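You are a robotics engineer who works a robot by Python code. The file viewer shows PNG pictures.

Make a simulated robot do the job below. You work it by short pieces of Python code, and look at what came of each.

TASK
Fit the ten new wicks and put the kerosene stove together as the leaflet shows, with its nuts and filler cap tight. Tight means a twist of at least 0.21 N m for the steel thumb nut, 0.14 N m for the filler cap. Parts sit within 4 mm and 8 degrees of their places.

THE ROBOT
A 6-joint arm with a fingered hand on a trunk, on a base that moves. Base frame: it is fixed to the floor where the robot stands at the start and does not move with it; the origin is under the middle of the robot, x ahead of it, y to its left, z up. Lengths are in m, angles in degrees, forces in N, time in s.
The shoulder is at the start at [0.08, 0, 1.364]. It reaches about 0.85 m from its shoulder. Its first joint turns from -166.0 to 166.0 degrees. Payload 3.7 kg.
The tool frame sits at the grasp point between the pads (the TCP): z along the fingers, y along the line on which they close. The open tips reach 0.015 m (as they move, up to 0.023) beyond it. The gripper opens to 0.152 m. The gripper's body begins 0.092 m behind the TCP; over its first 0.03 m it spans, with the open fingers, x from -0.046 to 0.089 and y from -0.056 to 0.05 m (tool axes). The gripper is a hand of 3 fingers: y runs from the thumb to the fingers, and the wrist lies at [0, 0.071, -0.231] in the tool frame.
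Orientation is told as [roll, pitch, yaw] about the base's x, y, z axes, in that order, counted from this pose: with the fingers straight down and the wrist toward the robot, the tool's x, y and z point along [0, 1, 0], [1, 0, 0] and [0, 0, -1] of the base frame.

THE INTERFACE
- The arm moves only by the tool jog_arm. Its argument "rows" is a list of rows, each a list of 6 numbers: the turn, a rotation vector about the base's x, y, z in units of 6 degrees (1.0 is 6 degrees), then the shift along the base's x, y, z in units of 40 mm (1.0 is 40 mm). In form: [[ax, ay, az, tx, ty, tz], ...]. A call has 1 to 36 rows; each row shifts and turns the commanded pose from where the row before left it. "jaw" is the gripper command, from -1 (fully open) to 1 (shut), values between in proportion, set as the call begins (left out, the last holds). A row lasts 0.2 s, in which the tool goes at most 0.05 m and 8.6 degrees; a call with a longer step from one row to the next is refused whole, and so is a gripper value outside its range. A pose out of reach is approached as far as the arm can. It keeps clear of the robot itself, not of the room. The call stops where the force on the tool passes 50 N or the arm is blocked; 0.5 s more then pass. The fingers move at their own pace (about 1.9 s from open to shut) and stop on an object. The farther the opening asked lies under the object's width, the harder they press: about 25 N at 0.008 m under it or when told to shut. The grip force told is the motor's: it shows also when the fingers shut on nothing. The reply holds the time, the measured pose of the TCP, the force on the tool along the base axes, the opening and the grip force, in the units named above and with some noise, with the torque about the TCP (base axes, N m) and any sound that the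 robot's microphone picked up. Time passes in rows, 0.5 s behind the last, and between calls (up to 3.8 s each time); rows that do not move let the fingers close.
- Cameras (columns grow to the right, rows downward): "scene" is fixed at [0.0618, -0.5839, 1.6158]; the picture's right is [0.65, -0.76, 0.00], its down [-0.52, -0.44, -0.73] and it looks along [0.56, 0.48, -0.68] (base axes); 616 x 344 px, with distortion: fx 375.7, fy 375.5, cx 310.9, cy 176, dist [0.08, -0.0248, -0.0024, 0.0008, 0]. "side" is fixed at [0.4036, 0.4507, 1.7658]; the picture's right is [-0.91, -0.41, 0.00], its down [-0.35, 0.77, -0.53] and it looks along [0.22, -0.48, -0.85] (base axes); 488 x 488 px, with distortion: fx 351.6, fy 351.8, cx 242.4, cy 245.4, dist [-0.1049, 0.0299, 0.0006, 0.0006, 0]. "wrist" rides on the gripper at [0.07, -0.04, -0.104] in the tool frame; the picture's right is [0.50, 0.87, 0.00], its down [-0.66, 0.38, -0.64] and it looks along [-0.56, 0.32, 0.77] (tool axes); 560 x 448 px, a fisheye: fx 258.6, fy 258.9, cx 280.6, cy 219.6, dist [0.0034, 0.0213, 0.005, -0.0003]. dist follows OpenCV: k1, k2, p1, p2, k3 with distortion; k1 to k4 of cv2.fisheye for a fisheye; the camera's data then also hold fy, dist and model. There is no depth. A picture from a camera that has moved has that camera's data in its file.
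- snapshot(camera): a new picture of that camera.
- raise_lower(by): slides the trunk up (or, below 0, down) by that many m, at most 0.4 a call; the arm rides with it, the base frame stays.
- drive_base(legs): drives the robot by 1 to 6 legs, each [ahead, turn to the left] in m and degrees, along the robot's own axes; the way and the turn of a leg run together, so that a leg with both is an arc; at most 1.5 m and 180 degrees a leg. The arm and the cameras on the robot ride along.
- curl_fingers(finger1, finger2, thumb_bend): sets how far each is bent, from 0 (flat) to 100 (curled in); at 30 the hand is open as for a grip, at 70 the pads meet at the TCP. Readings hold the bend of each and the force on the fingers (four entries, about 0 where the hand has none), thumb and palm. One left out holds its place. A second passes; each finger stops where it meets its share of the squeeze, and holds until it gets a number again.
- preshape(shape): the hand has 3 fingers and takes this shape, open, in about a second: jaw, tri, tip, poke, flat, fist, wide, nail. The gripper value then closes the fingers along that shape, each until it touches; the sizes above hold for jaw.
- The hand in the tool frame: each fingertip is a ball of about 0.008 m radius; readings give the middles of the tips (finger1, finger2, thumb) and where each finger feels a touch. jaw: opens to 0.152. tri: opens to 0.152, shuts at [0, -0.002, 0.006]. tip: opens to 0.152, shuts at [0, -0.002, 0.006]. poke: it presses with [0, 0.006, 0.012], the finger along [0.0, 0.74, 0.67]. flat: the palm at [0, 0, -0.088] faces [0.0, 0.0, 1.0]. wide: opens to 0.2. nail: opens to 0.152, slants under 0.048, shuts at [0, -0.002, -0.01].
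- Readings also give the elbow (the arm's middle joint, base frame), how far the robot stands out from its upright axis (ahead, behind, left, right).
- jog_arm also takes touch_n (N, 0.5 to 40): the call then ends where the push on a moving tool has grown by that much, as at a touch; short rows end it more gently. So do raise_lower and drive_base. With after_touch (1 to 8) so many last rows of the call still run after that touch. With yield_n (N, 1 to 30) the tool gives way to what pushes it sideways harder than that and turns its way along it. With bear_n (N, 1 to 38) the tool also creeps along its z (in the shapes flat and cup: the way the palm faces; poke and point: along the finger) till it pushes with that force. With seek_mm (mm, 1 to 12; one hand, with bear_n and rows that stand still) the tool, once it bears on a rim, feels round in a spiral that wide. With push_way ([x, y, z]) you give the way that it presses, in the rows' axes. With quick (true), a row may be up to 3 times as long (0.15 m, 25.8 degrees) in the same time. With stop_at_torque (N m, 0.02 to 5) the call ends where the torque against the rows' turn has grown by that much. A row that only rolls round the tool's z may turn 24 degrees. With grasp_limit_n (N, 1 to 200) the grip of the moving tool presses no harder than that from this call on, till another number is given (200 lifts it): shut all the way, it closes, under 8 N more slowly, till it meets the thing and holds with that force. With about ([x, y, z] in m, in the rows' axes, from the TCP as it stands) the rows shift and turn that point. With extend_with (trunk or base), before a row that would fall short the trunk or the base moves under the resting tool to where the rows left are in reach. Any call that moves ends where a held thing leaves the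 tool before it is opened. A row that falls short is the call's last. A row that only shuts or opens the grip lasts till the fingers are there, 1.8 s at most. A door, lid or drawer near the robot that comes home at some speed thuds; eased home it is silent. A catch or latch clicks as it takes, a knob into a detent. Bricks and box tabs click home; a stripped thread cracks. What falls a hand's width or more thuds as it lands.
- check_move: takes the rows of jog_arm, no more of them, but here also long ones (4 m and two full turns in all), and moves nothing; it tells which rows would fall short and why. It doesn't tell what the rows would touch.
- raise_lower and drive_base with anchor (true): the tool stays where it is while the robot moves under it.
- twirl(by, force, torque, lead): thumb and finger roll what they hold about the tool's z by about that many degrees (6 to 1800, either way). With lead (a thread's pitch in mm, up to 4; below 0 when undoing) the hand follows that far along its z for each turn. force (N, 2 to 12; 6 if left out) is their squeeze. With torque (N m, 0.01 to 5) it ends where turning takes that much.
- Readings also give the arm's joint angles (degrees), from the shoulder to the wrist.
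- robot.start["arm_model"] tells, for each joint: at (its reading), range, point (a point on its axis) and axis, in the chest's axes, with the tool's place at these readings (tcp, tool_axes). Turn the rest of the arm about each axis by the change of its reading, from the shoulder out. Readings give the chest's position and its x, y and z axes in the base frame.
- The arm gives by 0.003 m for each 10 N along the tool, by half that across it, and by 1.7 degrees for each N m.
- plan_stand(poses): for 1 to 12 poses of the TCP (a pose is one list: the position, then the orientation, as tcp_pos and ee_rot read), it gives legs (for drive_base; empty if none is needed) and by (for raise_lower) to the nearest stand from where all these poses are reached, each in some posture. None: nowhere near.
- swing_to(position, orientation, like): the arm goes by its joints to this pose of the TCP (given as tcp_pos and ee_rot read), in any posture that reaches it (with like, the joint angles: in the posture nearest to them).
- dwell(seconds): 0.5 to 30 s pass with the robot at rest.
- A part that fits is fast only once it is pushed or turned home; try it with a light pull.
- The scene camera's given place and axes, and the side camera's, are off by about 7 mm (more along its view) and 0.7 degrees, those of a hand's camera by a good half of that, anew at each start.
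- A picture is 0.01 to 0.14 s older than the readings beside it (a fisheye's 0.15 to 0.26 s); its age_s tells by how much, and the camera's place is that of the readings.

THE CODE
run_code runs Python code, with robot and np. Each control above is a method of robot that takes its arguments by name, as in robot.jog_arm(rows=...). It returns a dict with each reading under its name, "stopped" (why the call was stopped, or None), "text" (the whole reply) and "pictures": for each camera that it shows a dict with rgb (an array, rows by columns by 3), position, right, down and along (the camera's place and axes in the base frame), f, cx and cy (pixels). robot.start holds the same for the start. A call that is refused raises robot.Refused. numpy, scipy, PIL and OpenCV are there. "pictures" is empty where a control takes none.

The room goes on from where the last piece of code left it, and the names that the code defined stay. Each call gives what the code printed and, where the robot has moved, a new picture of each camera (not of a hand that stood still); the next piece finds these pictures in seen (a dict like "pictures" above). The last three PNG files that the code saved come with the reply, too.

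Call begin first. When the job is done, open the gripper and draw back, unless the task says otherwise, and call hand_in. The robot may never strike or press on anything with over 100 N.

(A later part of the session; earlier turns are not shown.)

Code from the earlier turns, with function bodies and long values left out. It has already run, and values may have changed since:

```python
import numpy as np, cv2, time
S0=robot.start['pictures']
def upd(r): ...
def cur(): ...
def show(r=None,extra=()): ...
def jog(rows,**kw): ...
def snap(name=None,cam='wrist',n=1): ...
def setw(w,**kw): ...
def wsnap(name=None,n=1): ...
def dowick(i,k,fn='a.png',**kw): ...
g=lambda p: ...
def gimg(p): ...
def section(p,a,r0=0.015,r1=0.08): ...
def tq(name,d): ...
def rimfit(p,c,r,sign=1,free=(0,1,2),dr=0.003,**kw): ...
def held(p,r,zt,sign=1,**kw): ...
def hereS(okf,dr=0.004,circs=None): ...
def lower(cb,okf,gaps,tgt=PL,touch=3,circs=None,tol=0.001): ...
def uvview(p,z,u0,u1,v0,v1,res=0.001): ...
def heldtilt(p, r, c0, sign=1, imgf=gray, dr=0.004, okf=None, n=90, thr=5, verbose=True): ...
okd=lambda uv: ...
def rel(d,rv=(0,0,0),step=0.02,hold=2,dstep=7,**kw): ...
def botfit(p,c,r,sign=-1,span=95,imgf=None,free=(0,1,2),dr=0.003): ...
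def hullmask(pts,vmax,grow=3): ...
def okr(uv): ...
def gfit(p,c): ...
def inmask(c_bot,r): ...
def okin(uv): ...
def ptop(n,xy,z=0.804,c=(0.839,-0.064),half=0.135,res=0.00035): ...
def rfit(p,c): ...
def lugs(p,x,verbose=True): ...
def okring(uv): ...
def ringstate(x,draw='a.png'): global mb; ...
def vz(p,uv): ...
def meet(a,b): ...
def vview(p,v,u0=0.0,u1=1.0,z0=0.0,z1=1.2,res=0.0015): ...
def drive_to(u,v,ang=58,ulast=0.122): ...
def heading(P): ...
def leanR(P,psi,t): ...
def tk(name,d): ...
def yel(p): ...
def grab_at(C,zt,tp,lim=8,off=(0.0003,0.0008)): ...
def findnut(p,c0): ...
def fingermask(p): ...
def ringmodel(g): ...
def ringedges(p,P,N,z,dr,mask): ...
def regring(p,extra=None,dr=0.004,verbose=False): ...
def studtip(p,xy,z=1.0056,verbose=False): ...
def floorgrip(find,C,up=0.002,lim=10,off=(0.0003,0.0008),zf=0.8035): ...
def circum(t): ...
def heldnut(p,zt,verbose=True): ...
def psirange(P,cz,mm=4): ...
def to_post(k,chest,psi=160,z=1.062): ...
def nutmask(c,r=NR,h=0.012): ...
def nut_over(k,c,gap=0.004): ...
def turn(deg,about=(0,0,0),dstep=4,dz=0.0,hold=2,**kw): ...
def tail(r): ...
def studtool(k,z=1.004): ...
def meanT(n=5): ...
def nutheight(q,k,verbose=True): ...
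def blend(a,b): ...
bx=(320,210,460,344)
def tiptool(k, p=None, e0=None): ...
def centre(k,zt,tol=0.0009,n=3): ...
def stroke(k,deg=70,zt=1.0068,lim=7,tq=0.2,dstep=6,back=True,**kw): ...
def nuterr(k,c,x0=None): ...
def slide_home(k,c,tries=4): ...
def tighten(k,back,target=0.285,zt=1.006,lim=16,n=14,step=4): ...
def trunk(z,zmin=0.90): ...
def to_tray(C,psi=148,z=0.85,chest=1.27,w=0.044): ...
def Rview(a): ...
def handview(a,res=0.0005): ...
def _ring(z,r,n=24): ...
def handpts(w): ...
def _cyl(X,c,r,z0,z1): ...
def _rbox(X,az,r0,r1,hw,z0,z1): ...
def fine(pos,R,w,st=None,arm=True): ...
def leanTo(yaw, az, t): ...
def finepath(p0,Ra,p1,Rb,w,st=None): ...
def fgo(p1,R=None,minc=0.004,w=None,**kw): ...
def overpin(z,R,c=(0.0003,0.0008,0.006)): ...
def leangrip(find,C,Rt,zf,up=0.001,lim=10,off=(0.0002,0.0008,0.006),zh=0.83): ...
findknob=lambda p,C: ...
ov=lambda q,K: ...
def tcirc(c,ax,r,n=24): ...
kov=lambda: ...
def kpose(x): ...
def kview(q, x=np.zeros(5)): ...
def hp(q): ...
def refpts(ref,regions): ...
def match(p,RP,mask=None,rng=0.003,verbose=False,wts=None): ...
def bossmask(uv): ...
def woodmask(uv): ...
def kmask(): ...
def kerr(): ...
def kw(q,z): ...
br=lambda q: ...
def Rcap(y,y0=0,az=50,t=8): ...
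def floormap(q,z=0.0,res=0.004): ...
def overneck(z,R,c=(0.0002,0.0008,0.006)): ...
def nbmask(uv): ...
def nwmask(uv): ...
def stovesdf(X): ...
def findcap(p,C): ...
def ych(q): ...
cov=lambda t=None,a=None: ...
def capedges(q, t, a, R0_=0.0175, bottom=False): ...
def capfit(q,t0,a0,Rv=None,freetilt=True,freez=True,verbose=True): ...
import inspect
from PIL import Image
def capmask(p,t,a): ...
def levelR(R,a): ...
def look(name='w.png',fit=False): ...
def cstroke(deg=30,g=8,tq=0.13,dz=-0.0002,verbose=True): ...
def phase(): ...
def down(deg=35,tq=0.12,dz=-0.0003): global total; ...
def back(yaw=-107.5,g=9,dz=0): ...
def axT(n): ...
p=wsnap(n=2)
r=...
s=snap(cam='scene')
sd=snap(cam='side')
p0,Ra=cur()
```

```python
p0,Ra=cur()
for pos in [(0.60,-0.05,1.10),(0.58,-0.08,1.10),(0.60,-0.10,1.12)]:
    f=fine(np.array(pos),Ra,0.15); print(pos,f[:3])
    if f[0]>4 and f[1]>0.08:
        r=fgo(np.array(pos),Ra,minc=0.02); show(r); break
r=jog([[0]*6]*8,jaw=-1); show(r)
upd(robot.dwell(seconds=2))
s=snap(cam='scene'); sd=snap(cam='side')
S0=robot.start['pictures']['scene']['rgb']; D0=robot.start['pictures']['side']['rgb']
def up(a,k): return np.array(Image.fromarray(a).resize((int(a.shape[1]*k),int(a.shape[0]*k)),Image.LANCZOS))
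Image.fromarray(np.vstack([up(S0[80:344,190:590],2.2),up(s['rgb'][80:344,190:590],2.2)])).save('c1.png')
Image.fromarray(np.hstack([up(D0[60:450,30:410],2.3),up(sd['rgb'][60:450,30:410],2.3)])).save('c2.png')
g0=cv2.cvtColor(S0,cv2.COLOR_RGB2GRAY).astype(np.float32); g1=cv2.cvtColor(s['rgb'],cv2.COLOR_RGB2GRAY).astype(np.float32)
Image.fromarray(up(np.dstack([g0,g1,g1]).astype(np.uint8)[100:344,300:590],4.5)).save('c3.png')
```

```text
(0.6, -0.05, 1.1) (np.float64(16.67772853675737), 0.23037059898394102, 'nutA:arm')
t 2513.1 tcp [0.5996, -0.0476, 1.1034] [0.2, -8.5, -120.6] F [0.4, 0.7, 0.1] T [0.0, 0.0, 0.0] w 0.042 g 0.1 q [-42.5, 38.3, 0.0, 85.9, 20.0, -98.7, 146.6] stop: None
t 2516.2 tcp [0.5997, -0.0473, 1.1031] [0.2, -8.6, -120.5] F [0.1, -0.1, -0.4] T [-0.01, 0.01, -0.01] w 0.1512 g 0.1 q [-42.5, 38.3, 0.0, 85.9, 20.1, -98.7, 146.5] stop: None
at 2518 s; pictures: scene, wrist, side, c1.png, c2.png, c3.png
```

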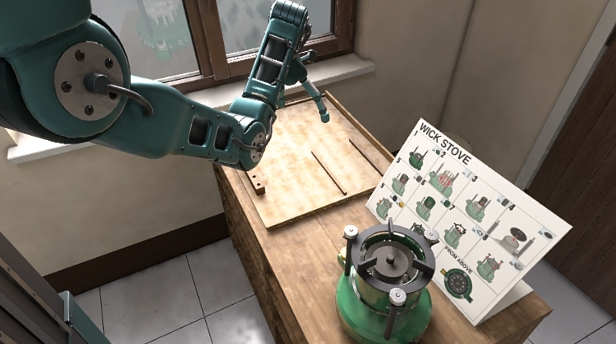

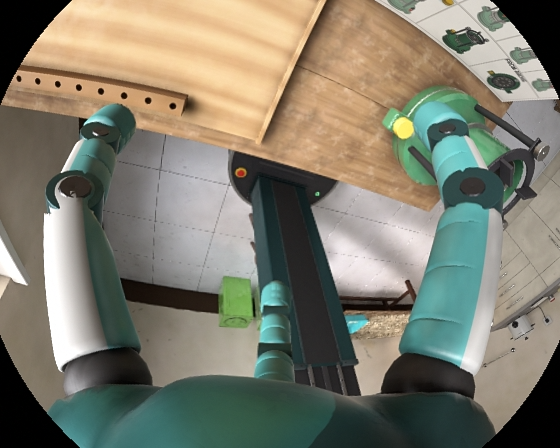

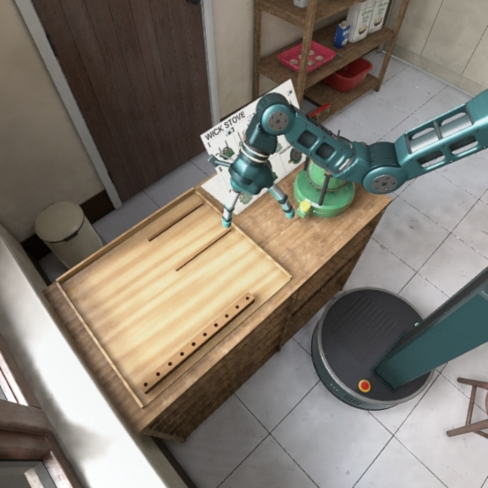

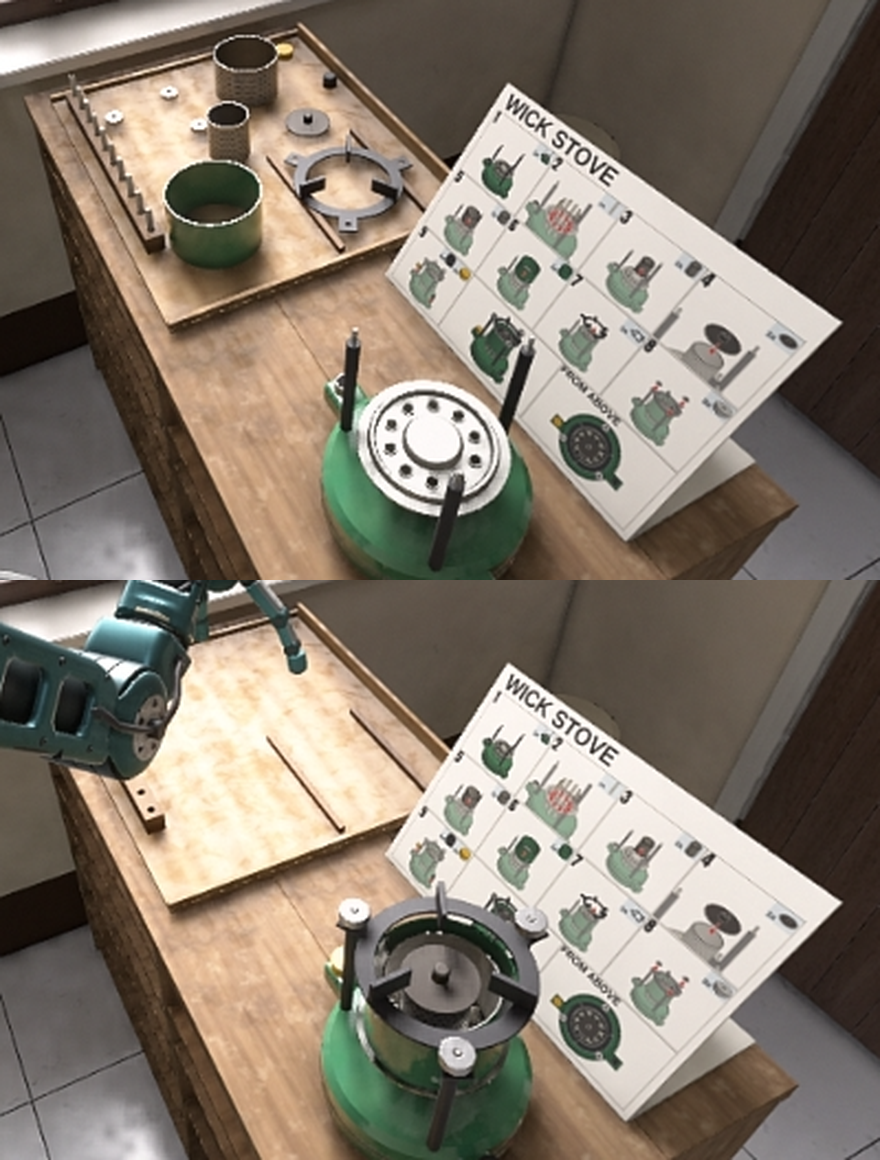

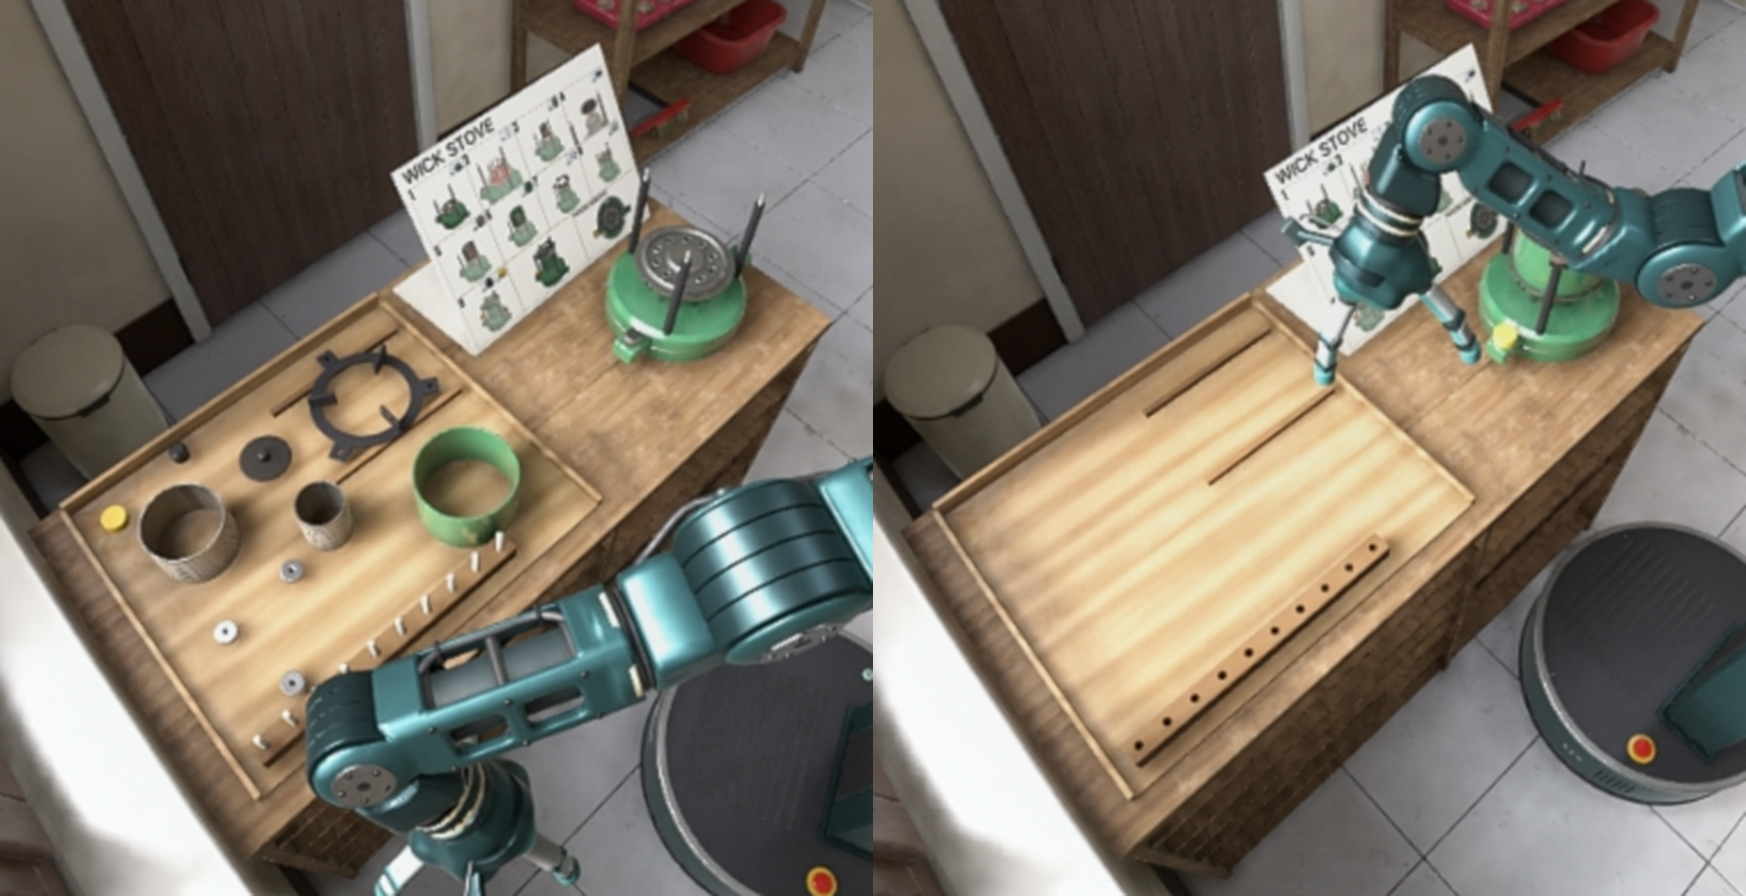

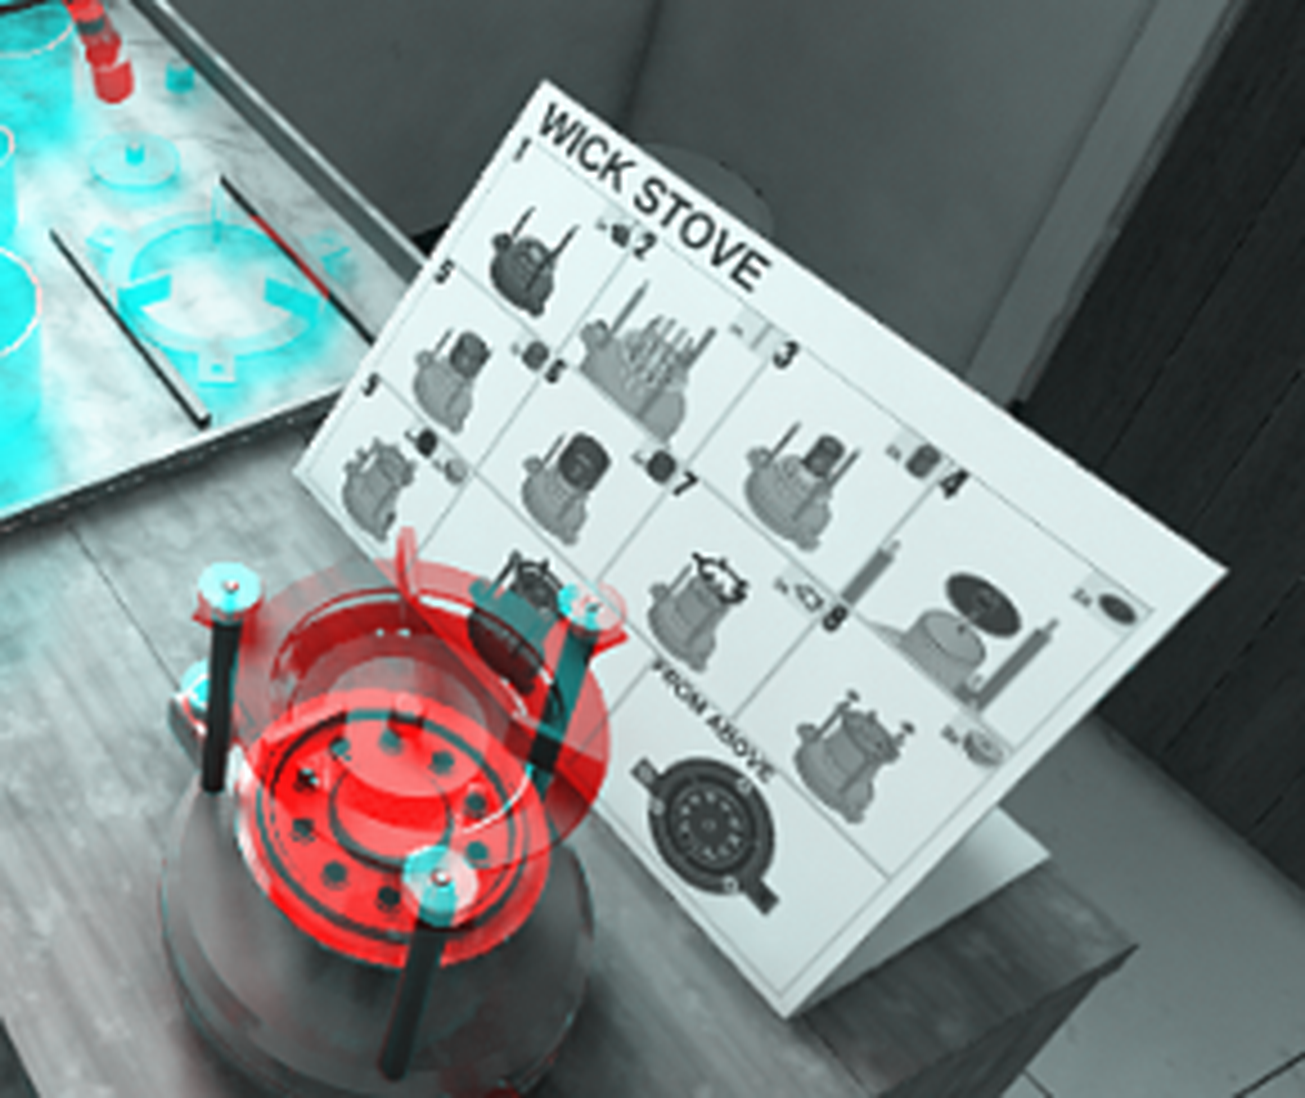

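Request:
hand_in()

```text
Handed in.
```

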